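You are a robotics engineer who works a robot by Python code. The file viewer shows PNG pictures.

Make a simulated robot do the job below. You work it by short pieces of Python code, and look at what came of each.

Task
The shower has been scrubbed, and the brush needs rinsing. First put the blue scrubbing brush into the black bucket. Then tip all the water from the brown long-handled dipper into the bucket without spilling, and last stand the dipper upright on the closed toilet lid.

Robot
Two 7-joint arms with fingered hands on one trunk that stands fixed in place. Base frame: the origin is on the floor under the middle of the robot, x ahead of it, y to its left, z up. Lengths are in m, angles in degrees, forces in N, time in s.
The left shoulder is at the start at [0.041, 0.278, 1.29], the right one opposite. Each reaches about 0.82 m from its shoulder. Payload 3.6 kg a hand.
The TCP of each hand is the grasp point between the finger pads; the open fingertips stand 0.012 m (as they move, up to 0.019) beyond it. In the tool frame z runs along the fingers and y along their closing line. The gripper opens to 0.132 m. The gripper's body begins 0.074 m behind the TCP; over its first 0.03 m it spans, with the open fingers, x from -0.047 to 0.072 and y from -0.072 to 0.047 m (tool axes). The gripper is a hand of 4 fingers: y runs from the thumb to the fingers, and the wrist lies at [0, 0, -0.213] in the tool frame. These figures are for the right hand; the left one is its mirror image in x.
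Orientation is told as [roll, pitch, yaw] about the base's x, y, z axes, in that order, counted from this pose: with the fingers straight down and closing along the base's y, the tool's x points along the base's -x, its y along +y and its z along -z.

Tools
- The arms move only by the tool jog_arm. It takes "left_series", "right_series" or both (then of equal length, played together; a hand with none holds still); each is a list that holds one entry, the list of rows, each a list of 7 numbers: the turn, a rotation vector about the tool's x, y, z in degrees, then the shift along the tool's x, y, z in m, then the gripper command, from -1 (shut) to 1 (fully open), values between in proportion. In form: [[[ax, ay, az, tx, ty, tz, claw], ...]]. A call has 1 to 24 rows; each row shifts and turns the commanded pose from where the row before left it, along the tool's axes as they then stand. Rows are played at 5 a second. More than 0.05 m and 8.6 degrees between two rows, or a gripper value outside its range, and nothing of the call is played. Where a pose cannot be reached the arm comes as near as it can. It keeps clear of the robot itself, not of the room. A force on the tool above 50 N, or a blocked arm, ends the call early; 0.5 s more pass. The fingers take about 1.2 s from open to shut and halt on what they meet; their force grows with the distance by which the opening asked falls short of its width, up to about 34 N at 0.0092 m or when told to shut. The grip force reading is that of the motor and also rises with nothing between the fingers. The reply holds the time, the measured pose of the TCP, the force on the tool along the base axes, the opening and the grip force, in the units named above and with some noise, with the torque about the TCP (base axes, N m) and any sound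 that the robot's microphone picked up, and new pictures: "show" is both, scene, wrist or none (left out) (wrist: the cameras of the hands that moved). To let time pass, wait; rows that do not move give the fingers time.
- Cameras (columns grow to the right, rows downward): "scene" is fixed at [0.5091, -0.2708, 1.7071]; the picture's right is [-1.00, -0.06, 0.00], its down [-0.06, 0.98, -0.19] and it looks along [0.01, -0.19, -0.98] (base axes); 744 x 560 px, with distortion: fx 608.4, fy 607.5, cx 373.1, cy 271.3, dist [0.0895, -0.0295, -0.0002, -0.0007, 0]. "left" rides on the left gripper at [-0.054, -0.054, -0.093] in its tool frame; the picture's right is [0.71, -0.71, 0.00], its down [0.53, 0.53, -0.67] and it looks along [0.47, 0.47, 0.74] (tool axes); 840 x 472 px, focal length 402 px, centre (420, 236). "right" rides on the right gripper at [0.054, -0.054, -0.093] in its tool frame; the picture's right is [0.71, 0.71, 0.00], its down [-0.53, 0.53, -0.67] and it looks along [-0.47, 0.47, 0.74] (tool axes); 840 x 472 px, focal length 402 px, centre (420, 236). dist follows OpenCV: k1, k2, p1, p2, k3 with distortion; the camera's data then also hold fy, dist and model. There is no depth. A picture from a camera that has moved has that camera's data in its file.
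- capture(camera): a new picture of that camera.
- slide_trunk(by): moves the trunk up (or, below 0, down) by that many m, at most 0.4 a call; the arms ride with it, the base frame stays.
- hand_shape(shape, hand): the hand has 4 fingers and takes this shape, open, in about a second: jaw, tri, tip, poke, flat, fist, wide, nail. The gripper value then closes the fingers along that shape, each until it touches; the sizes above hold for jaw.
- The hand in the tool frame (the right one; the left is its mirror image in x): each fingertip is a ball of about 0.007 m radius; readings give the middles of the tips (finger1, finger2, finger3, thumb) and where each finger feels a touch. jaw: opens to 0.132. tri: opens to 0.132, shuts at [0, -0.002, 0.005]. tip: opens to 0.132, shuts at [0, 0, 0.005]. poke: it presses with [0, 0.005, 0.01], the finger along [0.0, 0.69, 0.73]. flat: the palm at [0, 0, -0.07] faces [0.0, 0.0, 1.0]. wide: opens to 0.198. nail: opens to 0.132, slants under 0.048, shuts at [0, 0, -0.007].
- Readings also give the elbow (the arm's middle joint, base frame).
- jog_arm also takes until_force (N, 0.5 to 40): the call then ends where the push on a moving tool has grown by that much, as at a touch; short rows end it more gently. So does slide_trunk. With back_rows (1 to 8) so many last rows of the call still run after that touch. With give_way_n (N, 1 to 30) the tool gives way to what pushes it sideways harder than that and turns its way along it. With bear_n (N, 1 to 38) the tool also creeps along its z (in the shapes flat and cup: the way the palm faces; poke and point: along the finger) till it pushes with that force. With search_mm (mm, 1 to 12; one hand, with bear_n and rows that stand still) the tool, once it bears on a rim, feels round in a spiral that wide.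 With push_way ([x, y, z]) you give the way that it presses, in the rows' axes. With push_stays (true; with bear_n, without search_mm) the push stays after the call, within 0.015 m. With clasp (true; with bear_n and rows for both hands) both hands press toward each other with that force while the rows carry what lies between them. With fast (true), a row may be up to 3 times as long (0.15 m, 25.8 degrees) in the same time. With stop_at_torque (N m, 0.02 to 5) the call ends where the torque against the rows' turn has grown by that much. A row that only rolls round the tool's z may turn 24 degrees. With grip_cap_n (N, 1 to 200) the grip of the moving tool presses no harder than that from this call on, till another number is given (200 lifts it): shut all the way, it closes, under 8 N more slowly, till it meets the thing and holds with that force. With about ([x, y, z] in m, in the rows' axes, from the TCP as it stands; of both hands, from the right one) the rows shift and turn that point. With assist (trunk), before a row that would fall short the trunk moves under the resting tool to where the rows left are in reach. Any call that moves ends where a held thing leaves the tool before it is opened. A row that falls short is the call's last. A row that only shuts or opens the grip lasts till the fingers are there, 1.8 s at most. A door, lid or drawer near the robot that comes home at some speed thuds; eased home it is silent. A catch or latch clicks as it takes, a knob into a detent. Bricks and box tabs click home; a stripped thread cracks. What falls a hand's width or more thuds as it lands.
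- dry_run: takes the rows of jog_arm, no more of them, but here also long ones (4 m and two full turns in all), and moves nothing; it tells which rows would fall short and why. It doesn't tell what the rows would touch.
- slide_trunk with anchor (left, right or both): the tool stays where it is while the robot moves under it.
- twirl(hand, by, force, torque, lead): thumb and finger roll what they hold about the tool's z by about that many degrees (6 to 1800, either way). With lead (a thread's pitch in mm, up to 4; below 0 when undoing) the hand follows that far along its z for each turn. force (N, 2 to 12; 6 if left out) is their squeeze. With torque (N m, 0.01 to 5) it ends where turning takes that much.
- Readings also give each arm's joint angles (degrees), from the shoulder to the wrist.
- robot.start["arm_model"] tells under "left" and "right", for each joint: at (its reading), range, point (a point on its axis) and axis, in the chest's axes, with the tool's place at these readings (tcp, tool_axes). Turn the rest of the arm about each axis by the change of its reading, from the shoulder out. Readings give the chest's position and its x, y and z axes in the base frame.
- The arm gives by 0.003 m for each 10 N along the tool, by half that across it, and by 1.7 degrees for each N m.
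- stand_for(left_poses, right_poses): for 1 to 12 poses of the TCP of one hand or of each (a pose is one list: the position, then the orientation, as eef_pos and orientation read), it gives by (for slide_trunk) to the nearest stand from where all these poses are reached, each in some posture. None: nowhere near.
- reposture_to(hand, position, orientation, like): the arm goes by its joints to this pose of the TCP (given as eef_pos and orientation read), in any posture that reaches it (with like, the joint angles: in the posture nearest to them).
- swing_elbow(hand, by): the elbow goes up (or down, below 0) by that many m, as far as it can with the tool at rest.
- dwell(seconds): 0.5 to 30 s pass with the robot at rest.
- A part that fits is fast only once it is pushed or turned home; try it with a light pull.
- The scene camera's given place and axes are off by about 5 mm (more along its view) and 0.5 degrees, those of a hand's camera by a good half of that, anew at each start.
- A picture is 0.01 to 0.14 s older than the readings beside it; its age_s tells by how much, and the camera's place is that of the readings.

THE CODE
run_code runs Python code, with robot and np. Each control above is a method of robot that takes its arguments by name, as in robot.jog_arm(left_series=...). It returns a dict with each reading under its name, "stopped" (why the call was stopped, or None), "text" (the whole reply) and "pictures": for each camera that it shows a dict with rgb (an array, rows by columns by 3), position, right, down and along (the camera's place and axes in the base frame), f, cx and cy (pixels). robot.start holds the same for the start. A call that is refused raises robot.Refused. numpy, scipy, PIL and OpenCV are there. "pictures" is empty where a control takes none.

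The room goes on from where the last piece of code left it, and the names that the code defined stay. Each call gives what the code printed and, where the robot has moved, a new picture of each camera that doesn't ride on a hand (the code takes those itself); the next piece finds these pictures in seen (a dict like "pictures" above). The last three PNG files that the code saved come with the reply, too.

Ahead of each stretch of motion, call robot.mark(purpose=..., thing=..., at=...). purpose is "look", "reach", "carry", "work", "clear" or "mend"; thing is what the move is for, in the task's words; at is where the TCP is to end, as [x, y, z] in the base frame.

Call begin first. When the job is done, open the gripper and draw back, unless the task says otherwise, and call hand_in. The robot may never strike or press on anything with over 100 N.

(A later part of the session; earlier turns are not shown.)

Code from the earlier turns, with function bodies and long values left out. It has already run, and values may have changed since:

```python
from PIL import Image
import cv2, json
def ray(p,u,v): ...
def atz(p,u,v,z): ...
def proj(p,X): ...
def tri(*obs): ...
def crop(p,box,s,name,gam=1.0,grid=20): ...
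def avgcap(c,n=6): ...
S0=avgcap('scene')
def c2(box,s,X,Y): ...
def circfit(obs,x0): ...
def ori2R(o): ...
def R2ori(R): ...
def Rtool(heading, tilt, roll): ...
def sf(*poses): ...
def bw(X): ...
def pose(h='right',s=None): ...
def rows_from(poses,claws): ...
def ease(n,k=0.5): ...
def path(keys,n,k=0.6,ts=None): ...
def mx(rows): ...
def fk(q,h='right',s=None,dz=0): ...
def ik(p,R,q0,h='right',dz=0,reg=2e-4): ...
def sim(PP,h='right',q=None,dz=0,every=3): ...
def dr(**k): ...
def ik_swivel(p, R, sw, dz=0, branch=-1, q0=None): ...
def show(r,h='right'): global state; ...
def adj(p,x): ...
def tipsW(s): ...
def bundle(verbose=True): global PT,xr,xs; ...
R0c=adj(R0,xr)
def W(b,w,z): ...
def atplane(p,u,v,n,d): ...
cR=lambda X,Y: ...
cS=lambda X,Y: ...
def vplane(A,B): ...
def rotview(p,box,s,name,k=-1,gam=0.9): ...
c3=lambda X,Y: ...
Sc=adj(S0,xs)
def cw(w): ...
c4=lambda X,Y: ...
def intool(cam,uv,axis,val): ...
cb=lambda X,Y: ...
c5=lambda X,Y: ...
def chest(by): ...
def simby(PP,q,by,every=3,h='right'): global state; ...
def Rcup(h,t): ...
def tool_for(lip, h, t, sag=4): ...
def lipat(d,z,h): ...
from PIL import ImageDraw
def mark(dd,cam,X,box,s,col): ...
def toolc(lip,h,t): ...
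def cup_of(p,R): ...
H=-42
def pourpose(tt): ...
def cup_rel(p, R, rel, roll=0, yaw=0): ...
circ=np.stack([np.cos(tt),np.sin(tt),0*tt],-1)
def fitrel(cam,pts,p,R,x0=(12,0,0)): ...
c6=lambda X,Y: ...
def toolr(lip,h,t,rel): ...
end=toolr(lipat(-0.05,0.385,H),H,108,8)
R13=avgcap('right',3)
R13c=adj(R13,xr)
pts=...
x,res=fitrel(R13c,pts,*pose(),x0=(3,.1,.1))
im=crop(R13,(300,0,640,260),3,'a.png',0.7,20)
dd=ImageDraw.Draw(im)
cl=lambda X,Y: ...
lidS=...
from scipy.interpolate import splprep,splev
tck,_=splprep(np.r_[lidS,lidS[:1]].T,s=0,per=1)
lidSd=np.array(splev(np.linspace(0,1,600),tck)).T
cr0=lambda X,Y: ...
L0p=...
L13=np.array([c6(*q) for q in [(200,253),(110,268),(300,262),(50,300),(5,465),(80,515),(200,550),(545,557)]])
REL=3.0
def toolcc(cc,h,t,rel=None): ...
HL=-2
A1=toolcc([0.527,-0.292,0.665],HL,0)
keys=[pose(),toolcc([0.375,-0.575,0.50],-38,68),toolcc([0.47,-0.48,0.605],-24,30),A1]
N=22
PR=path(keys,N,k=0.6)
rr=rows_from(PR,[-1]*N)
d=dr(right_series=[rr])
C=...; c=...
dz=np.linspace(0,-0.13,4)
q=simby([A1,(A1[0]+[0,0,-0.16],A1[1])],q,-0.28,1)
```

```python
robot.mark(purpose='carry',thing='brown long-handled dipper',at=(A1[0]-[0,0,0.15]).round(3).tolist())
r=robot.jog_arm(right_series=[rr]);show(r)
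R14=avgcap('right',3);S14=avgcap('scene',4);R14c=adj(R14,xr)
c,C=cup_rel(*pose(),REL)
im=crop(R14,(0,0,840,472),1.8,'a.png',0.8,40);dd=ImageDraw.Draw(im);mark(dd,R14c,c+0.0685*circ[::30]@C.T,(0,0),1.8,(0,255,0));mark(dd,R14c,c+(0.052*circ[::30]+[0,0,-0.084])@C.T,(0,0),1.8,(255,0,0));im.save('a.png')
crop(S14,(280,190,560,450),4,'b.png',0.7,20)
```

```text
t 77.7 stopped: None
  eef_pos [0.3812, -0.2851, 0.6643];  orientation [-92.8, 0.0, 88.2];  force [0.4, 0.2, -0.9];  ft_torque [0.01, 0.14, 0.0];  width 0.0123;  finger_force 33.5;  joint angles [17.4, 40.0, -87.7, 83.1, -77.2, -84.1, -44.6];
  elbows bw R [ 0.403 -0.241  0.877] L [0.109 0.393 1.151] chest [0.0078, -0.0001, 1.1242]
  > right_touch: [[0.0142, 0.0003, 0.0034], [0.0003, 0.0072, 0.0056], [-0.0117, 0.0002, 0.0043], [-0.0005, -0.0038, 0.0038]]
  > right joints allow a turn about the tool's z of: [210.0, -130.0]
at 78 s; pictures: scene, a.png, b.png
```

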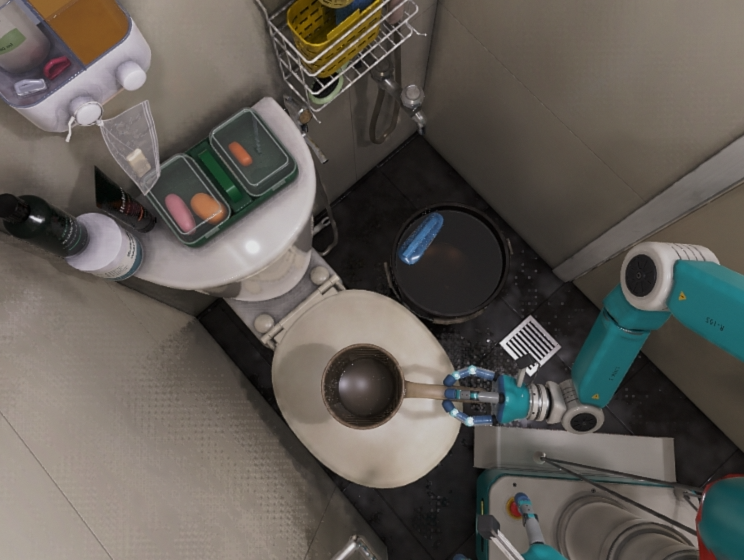

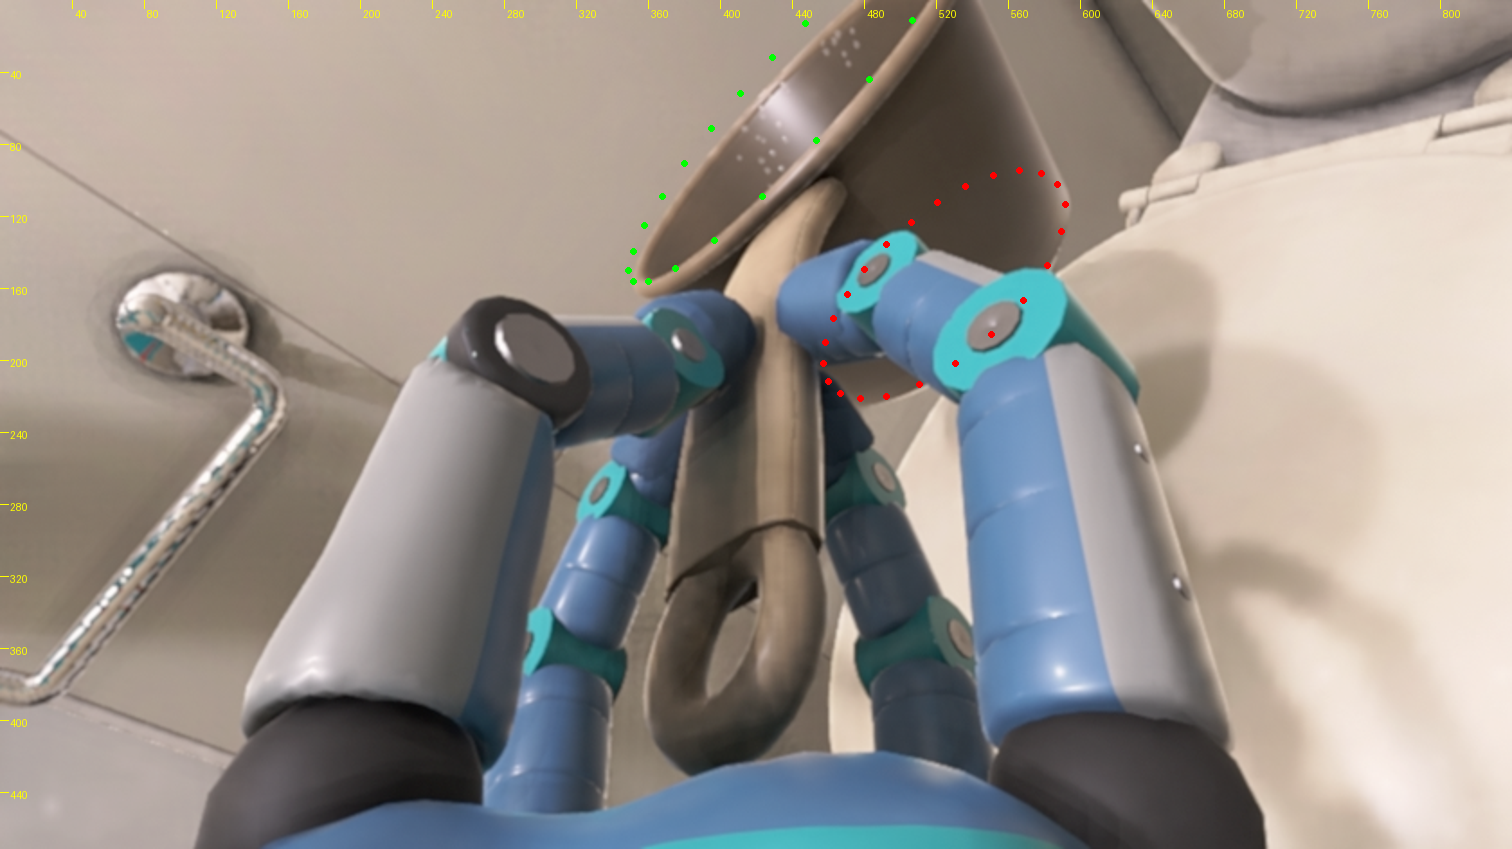

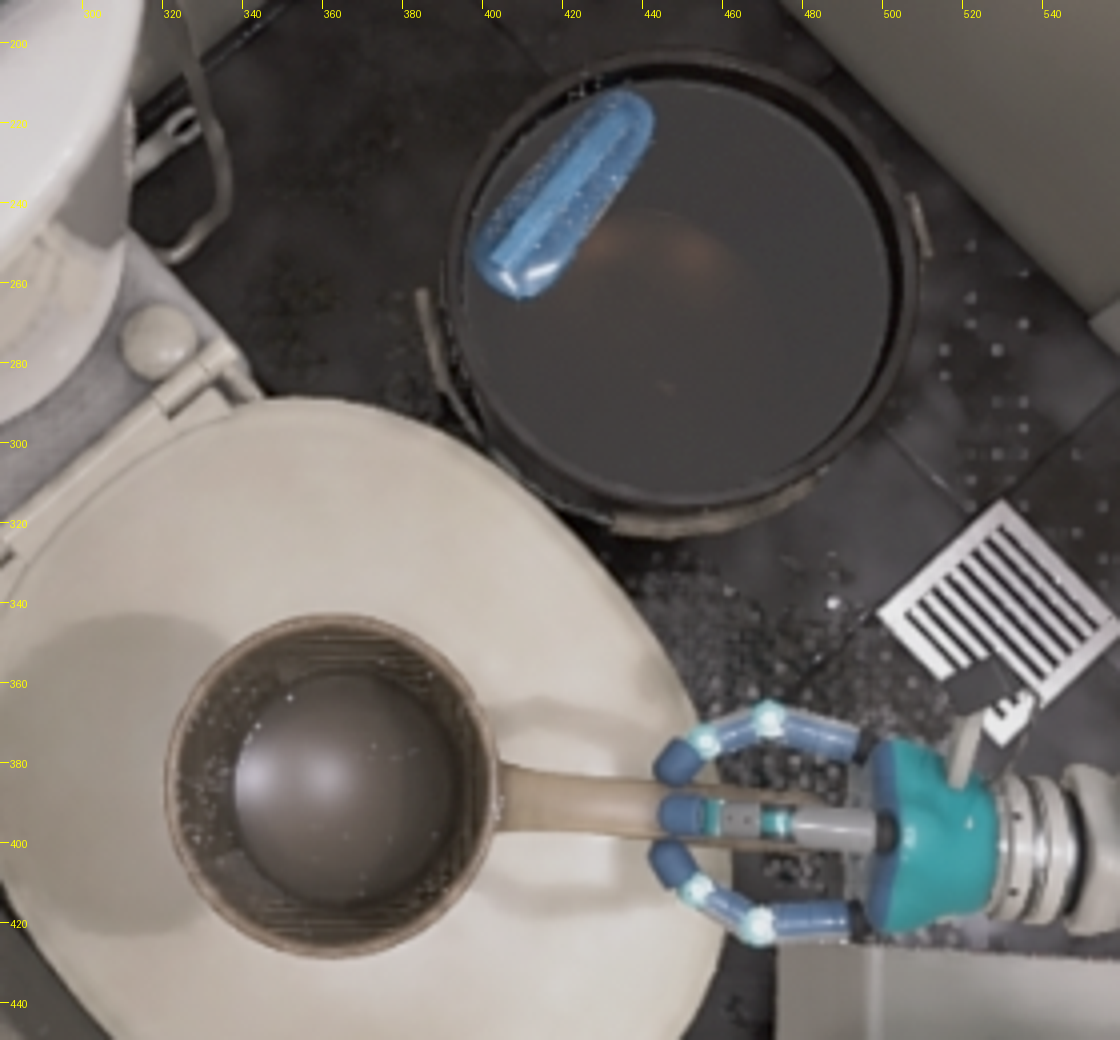

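```python
pts=np.array([c4(*q) for q in [(643,280),(660,220),(730,130),(800,55),(855,5),(930,8),(870,90),(800,165),(730,240),(680,280)]])
x,res=fitrel(R14c,pts,*pose(),x0=(5,.1,.1));print(x,res)
REL=float(x[0])
robot.mark(purpose='carry',thing='brown long-handled dipper',at=[0.383,-0.287,0.51])
r=robot.slide_trunk(by=-0.11);show(r)
if r['stopped'] is None:
    a=toolcc([0.526,-0.291,0.535],HL,0);b=toolcc([0.526,-0.291,0.498],HL,0)
    PR=path([pose(),a],4,k=0)+path([a,b],12,k=0)[1:]
    rr=rows_from(PR,[-1]*(len(PR)-1));d=dr(right_series=[rr]);print(d)
    if 'would fall short' not in d:
        r=robot.jog_arm(right_series=[rr],until_force=1.5);show(r)
c,C=cup_rel(*pose(),REL);print(c)
R15=avgcap('right',3);R15c=adj(R15,xr)
im=crop(R15,(0,0,840,472),1.8,'a.png',1.0,40);dd=ImageDraw.Draw(im);mark(dd,R15c,c+0.0685*circ[::30]@C.T,(0,0),1.8,(0,255,0));im.save('a.png')
```

```text
[ 4.76233674 -0.79379845 -0.10105787] [ 1.8  2.9  0.8  0.8  2.5  0.8  0.9  2.4  0.7  1.3 -0.2 -0. ]
t 79.5 stopped: None
  eef_pos [0.3825, -0.2848, 0.5542];  orientation [-92.7, 0.0, 88.2];  force [0.2, 0.5, -0.8];  ft_torque [0.03, 0.06, -0.02];  width 0.0123;  finger_force 34.8;  joint angles [3.8, 36.8, -62.5, 84.5, -94.6, -68.1, -46.4];
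  elbows bw R [ 0.35  -0.281  0.747] L [0.118 0.399 1.042] chest [0.0205, -0.0003, 1.0131]
  > right_touch: [[0.0132, 0.0005, 0.0042], [-0.0001, 0.0075, 0.005], [-0.0117, -0.0004, 0.0043], [0.0003, -0.0034, 0.0043]]
every row is in reach
t 82.9 stopped: stopped in row 14 (right hand): the force on the tool changed by as much as was asked; the commanded pose now lies on the row's line, as far along as the tool got
  eef_pos [0.38, -0.2862, 0.5085];  orientation [-94.8, -0.2, 88.2];  force [-0.2, 1.0, -0.1];  ft_torque [0.0, 0.01, 0.03];  width 0.0123;  finger_force 33.7;  joint angles [6.8, 29.3, -64.9, 66.0, -100.0, -72.9, -34.8];
  elbows bw R [ 0.337 -0.246  0.73 ] L [0.118 0.399 1.042] chest [0.0207, -0.0003, 1.013]
  > right_touch: [[0.0126, 0.0001, 0.0039], [0.0003, 0.0081, 0.0052], [-0.0118, -0.0001, 0.0035], [0.0004, -0.0042, 0.0039]]
  > right joints allow a turn about the tool's z of: [200.0, -140.0]
  > stopped in row 14 (right hand): the force on the tool changed by as much as was asked; the commanded pose now lies on the row's line, as far along as the tool got
[ 0.52444157 -0.29074456  0.51001701]
at 83 s; pictures: scene, a.png
```

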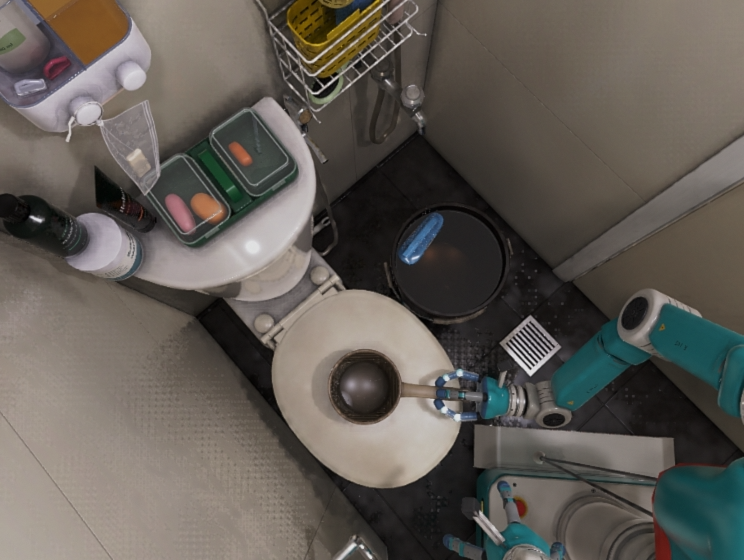

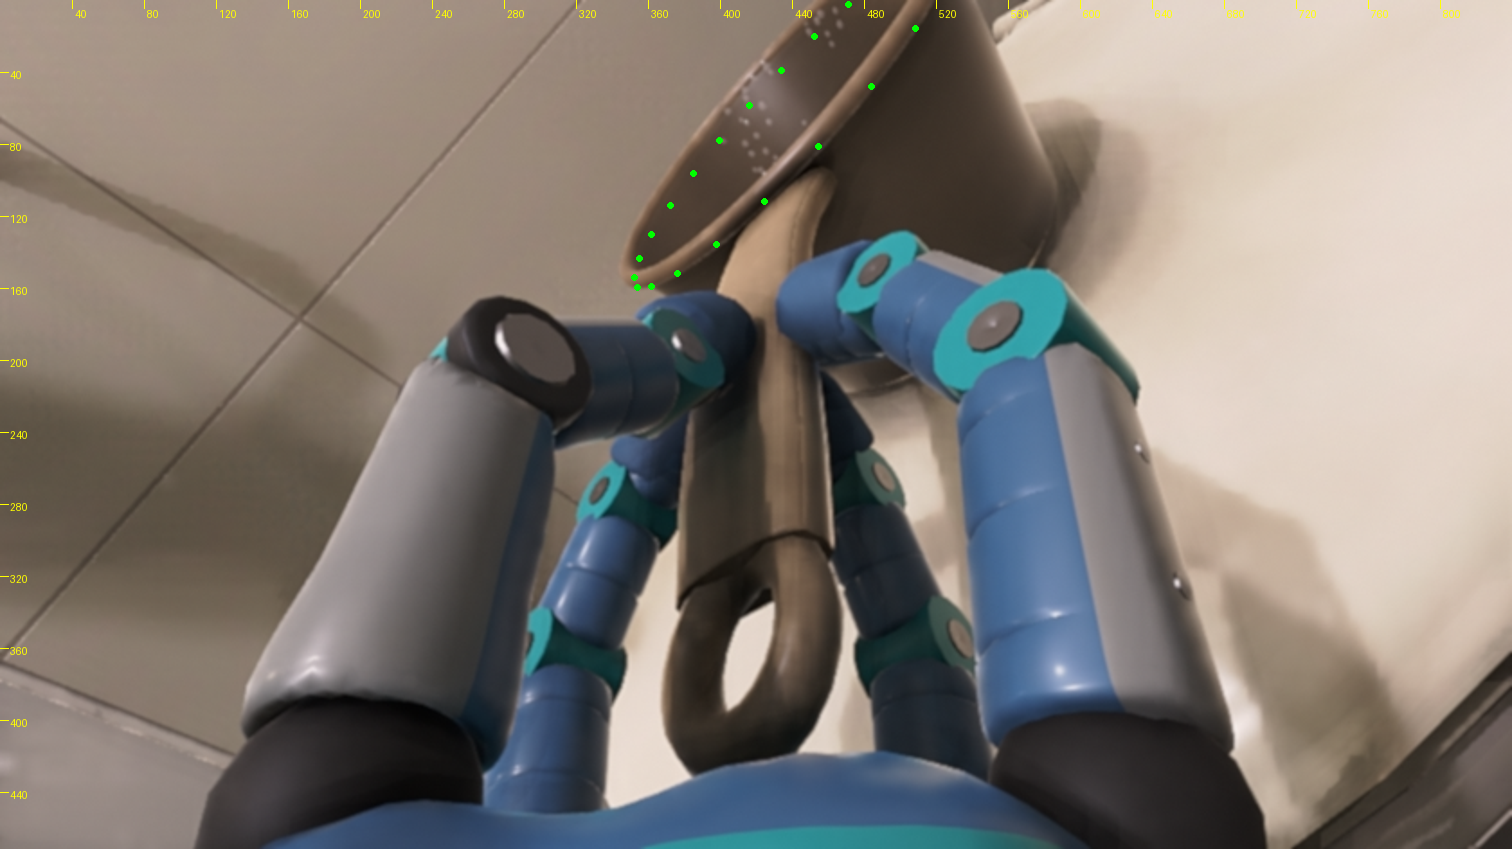

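```python
p,R=pose();h=np.array([np.cos(np.radians(HL)),np.sin(np.radians(HL)),0])
e1=(p-0.10*h+[0,0,0.006],R);e2=(p-0.125*h+[0,-0.015,0.075],Rtool(HL,85,-90))
PR=[(p,R)]*3+path([(p,R),(p-0.02*h+[0,0,0.004],R),e1,e2],13,k=0.5,ts=[0,0.15,0.6,1])
cl_=[cw(.02),cw(.032),cw(.046)]+[cw(.048)]*8+[0,0.4,0.8,1,1]
rr=rows_from(PR,cl_);print(len(rr),mx(rr));d=dr(right_series=[rr]);print(d);sim(PR,every=4)
print([round(float((x[0]-p)@h),3) for x in PR[1:]])
if 'would fall short' not in d and 'REFUSED' not in d:
    robot.mark(purpose='clear',thing='brown long-handled dipper',at=e2[0].round(3).tolist())
    r=robot.jog_arm(right_series=[rr]);show(r)
    R16=avgcap('right',3);S16=avgcap('scene',6);crop(R16,(0,0,840,472),1.5,'a.png',1,40);crop(S16,(260,180,560,500),3.6,'b.png',0.7,20)
```

```text
16 (np.float64(2.3), np.float64(0.019))
every row is in reach
4 [   6.   30.  -65.   66. -100.  -73.  -35.] 0.0 0.0 elbow bw [ 0.334 -0.25   0.728]
8 [   1.   31.  -67.   71. -103.  -77.  -37.] 0.0 0.0 elbow bw [ 0.317 -0.28   0.732]
12 [  -6.   36.  -68.   82. -103.  -78.  -42.] 0.0 0.0 elbow bw [ 0.307 -0.321  0.749]
16 [-11.  48. -66. 105. -95. -72. -54.] 0.0 0.0 elbow bw [ 0.327 -0.372  0.792]
[0.0, 0.0, 0.0, -0.006, -0.014, -0.024, -0.04, -0.059, -0.078, -0.094, -0.104, -0.112, -0.118, -0.122, -0.124, -0.124]
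t 87.6 stopped: None
  eef_pos [0.2563, -0.2972, 0.5838];  orientation [-85.2, 0.3, 87.9];  force [1.0, -0.6, 0.2];  ft_torque [-0.03, 0.01, 0.01];  width 0.1285;  finger_force 0.1;  joint angles [-12.7, 47.2, -64.9, 105.2, -95.8, -71.6, -54.7];
  elbows bw R [ 0.322 -0.374  0.795] L [0.118 0.399 1.042] chest [0.0205, -0.0003, 1.013]
  > right joints allow a turn about the tool's z of: [220.0, -120.0]
at 88 s; pictures: scene, a.png, b.png
```

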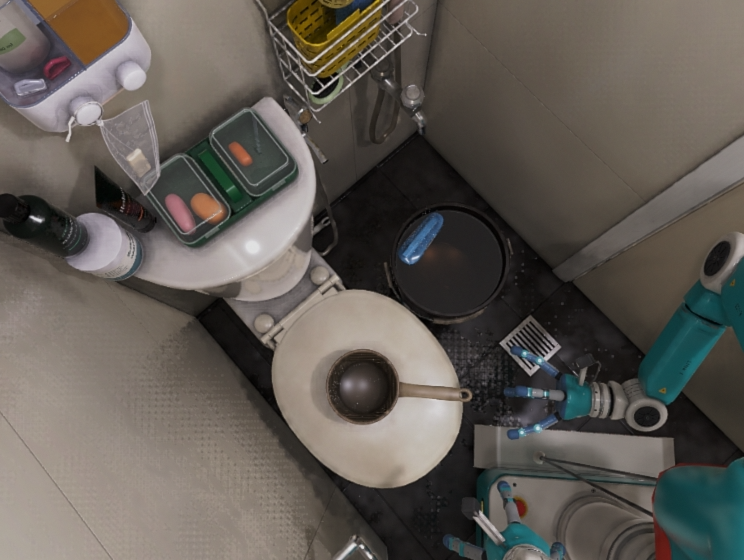

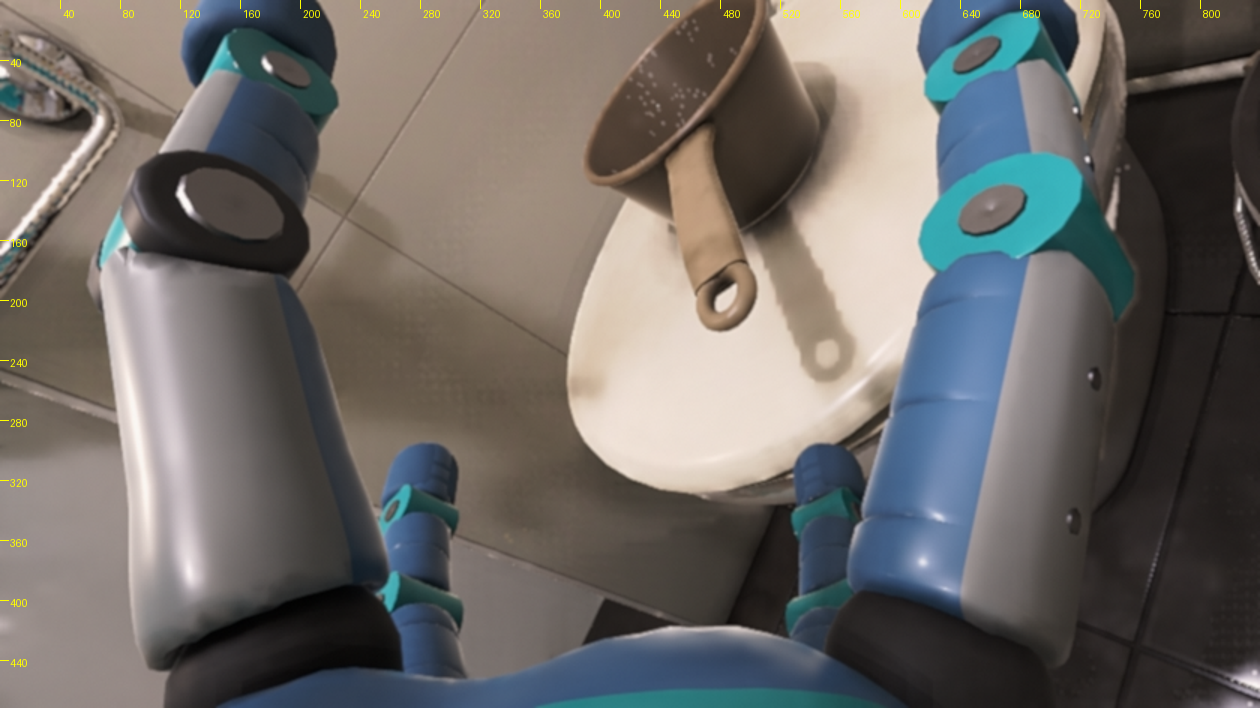

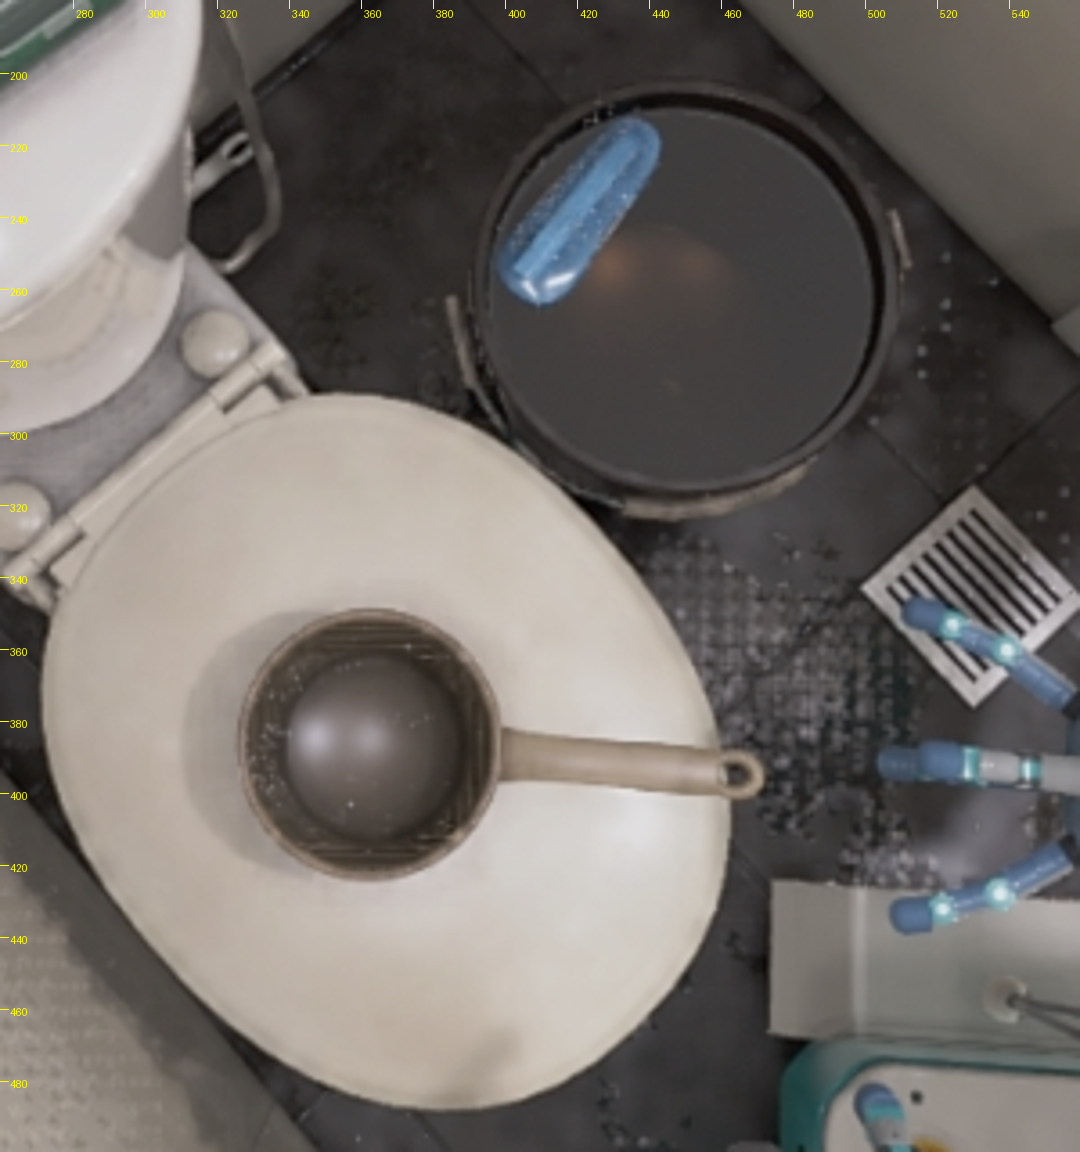

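```python
R16c=adj(R16,xr)
c7=lambda X,Y:c2((260,180),3.6,X,Y)
print('ring',tri((Sc,*c7(739,775)),(R16c,*c6(726,294))))
rs=np.array([c7(*q) for q in [(370,611),(280,648),(242,745),(280,840),(370,877),(462,840),(498,745),(462,648)]])
rp=np.array([c6(*q) for q in [(590,165),(605,105),(645,45),(685,5),(760,30),(735,85),(690,135),(640,172),(605,182)]])
print('rim',circfit([(Sc,rs),(R16c,rp)],[0.525,-0.29,0.515,0.068]))
p,R=pose()
robot.mark(purpose='clear',thing='brown long-handled dipper',at=(p+[0,0,0.13]).round(3).tolist())
r=robot.slide_trunk(by=0.13);show(r)
SE=avgcap('scene')
a=S0['rgb'].astype(float);b=SE['rgb'].astype(float)
Image.fromarray(np.clip(np.abs(a-b*a.mean()/b.mean())*3,0,255).astype(np.uint8)).resize((1116,840)).save('a.png')
crop(SE,(260,180,560,500),3.6,'b.png',0.7,20)
```

```text
ring (array([ 0.33666598, -0.28424655,  0.51071393]), [0.0007, 0.0007])
rim (array([ 0.53234026, -0.29172554,  0.51254675,  0.07146242]), array([ 2.5,  1.7,  1.3, -0.1, -0.2, -0. ,  2.1,  2.1,  2.5, -1.5, -3.9,
       -4.6,  0.7, -3.5, -2.7, -1.4,  0.6]))
t 89.8 stopped: None
  eef_pos [0.2562, -0.2971, 0.7118];  orientation [-85.2, 0.3, 87.9];  force [-1.0, 0.8, -0.1];  ft_torque [0.01, -0.05, 0.01];  width 0.1309;  finger_force 0.0;  joint angles [-24.0, 41.4, -51.7, 104.3, -102.9, -58.9, -53.0];
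  elbows bw R [ 0.263 -0.394  0.918] L [0.106 0.389 1.178] chest [0.0068, -0.0004, 1.1426]
at 90 s; pictures: scene, a.png, b.png
```

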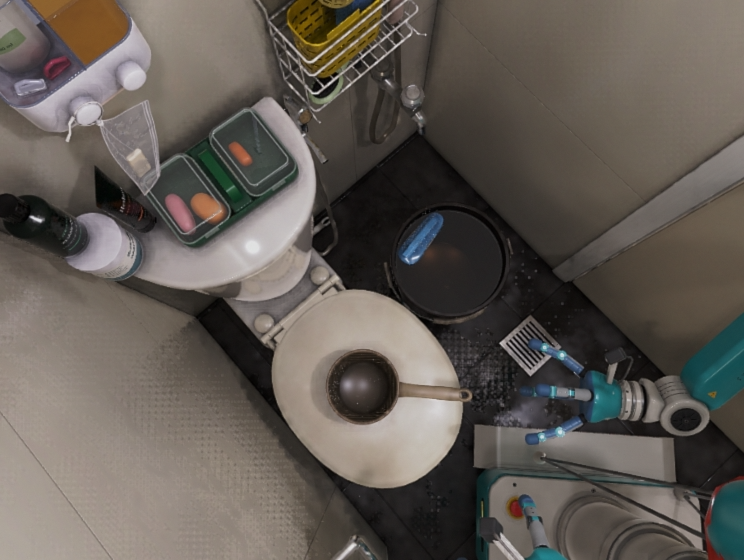

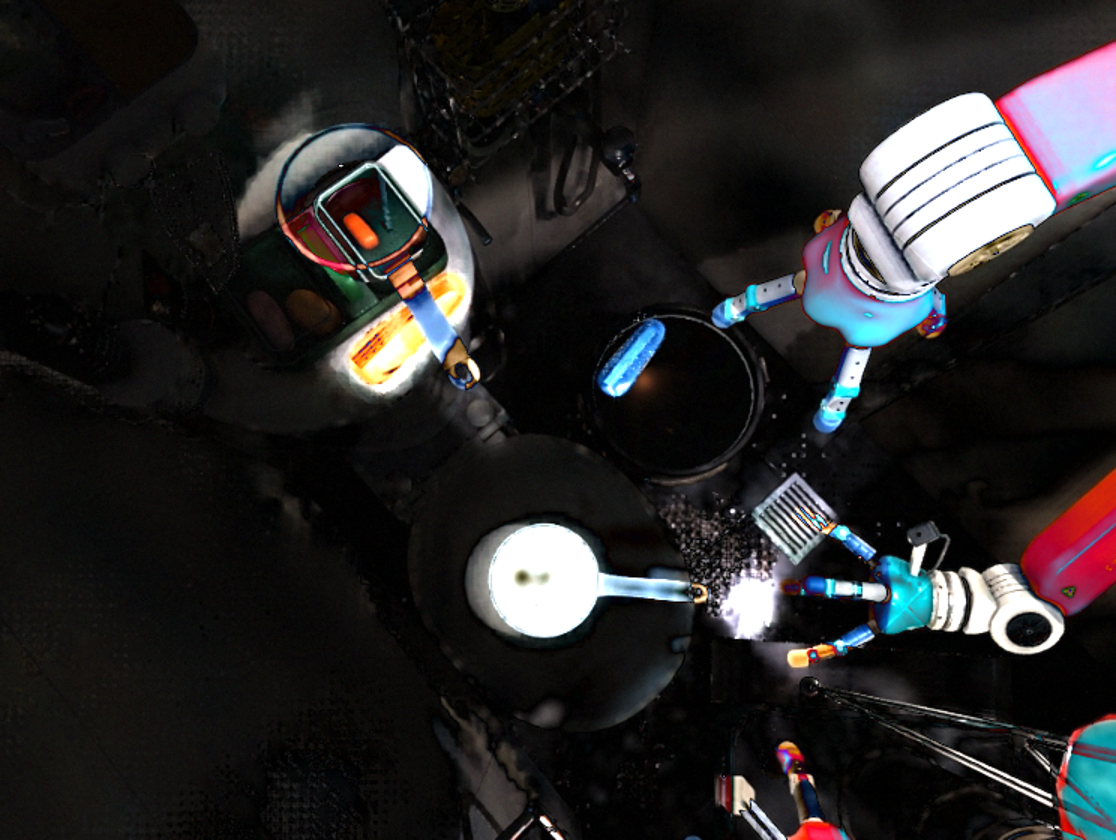

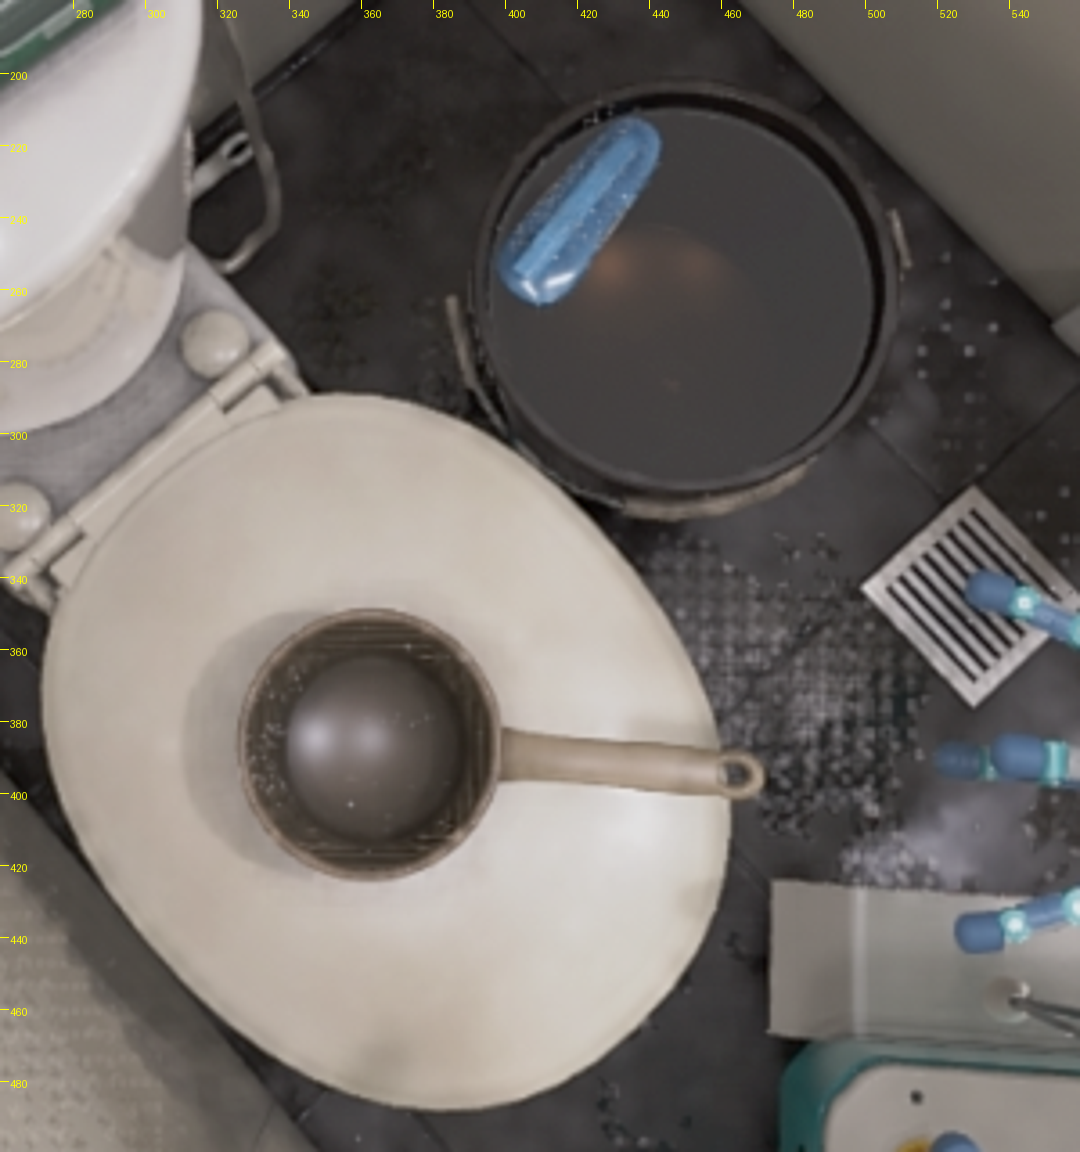

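Request:
hand_in()

```text
Handed in.
```

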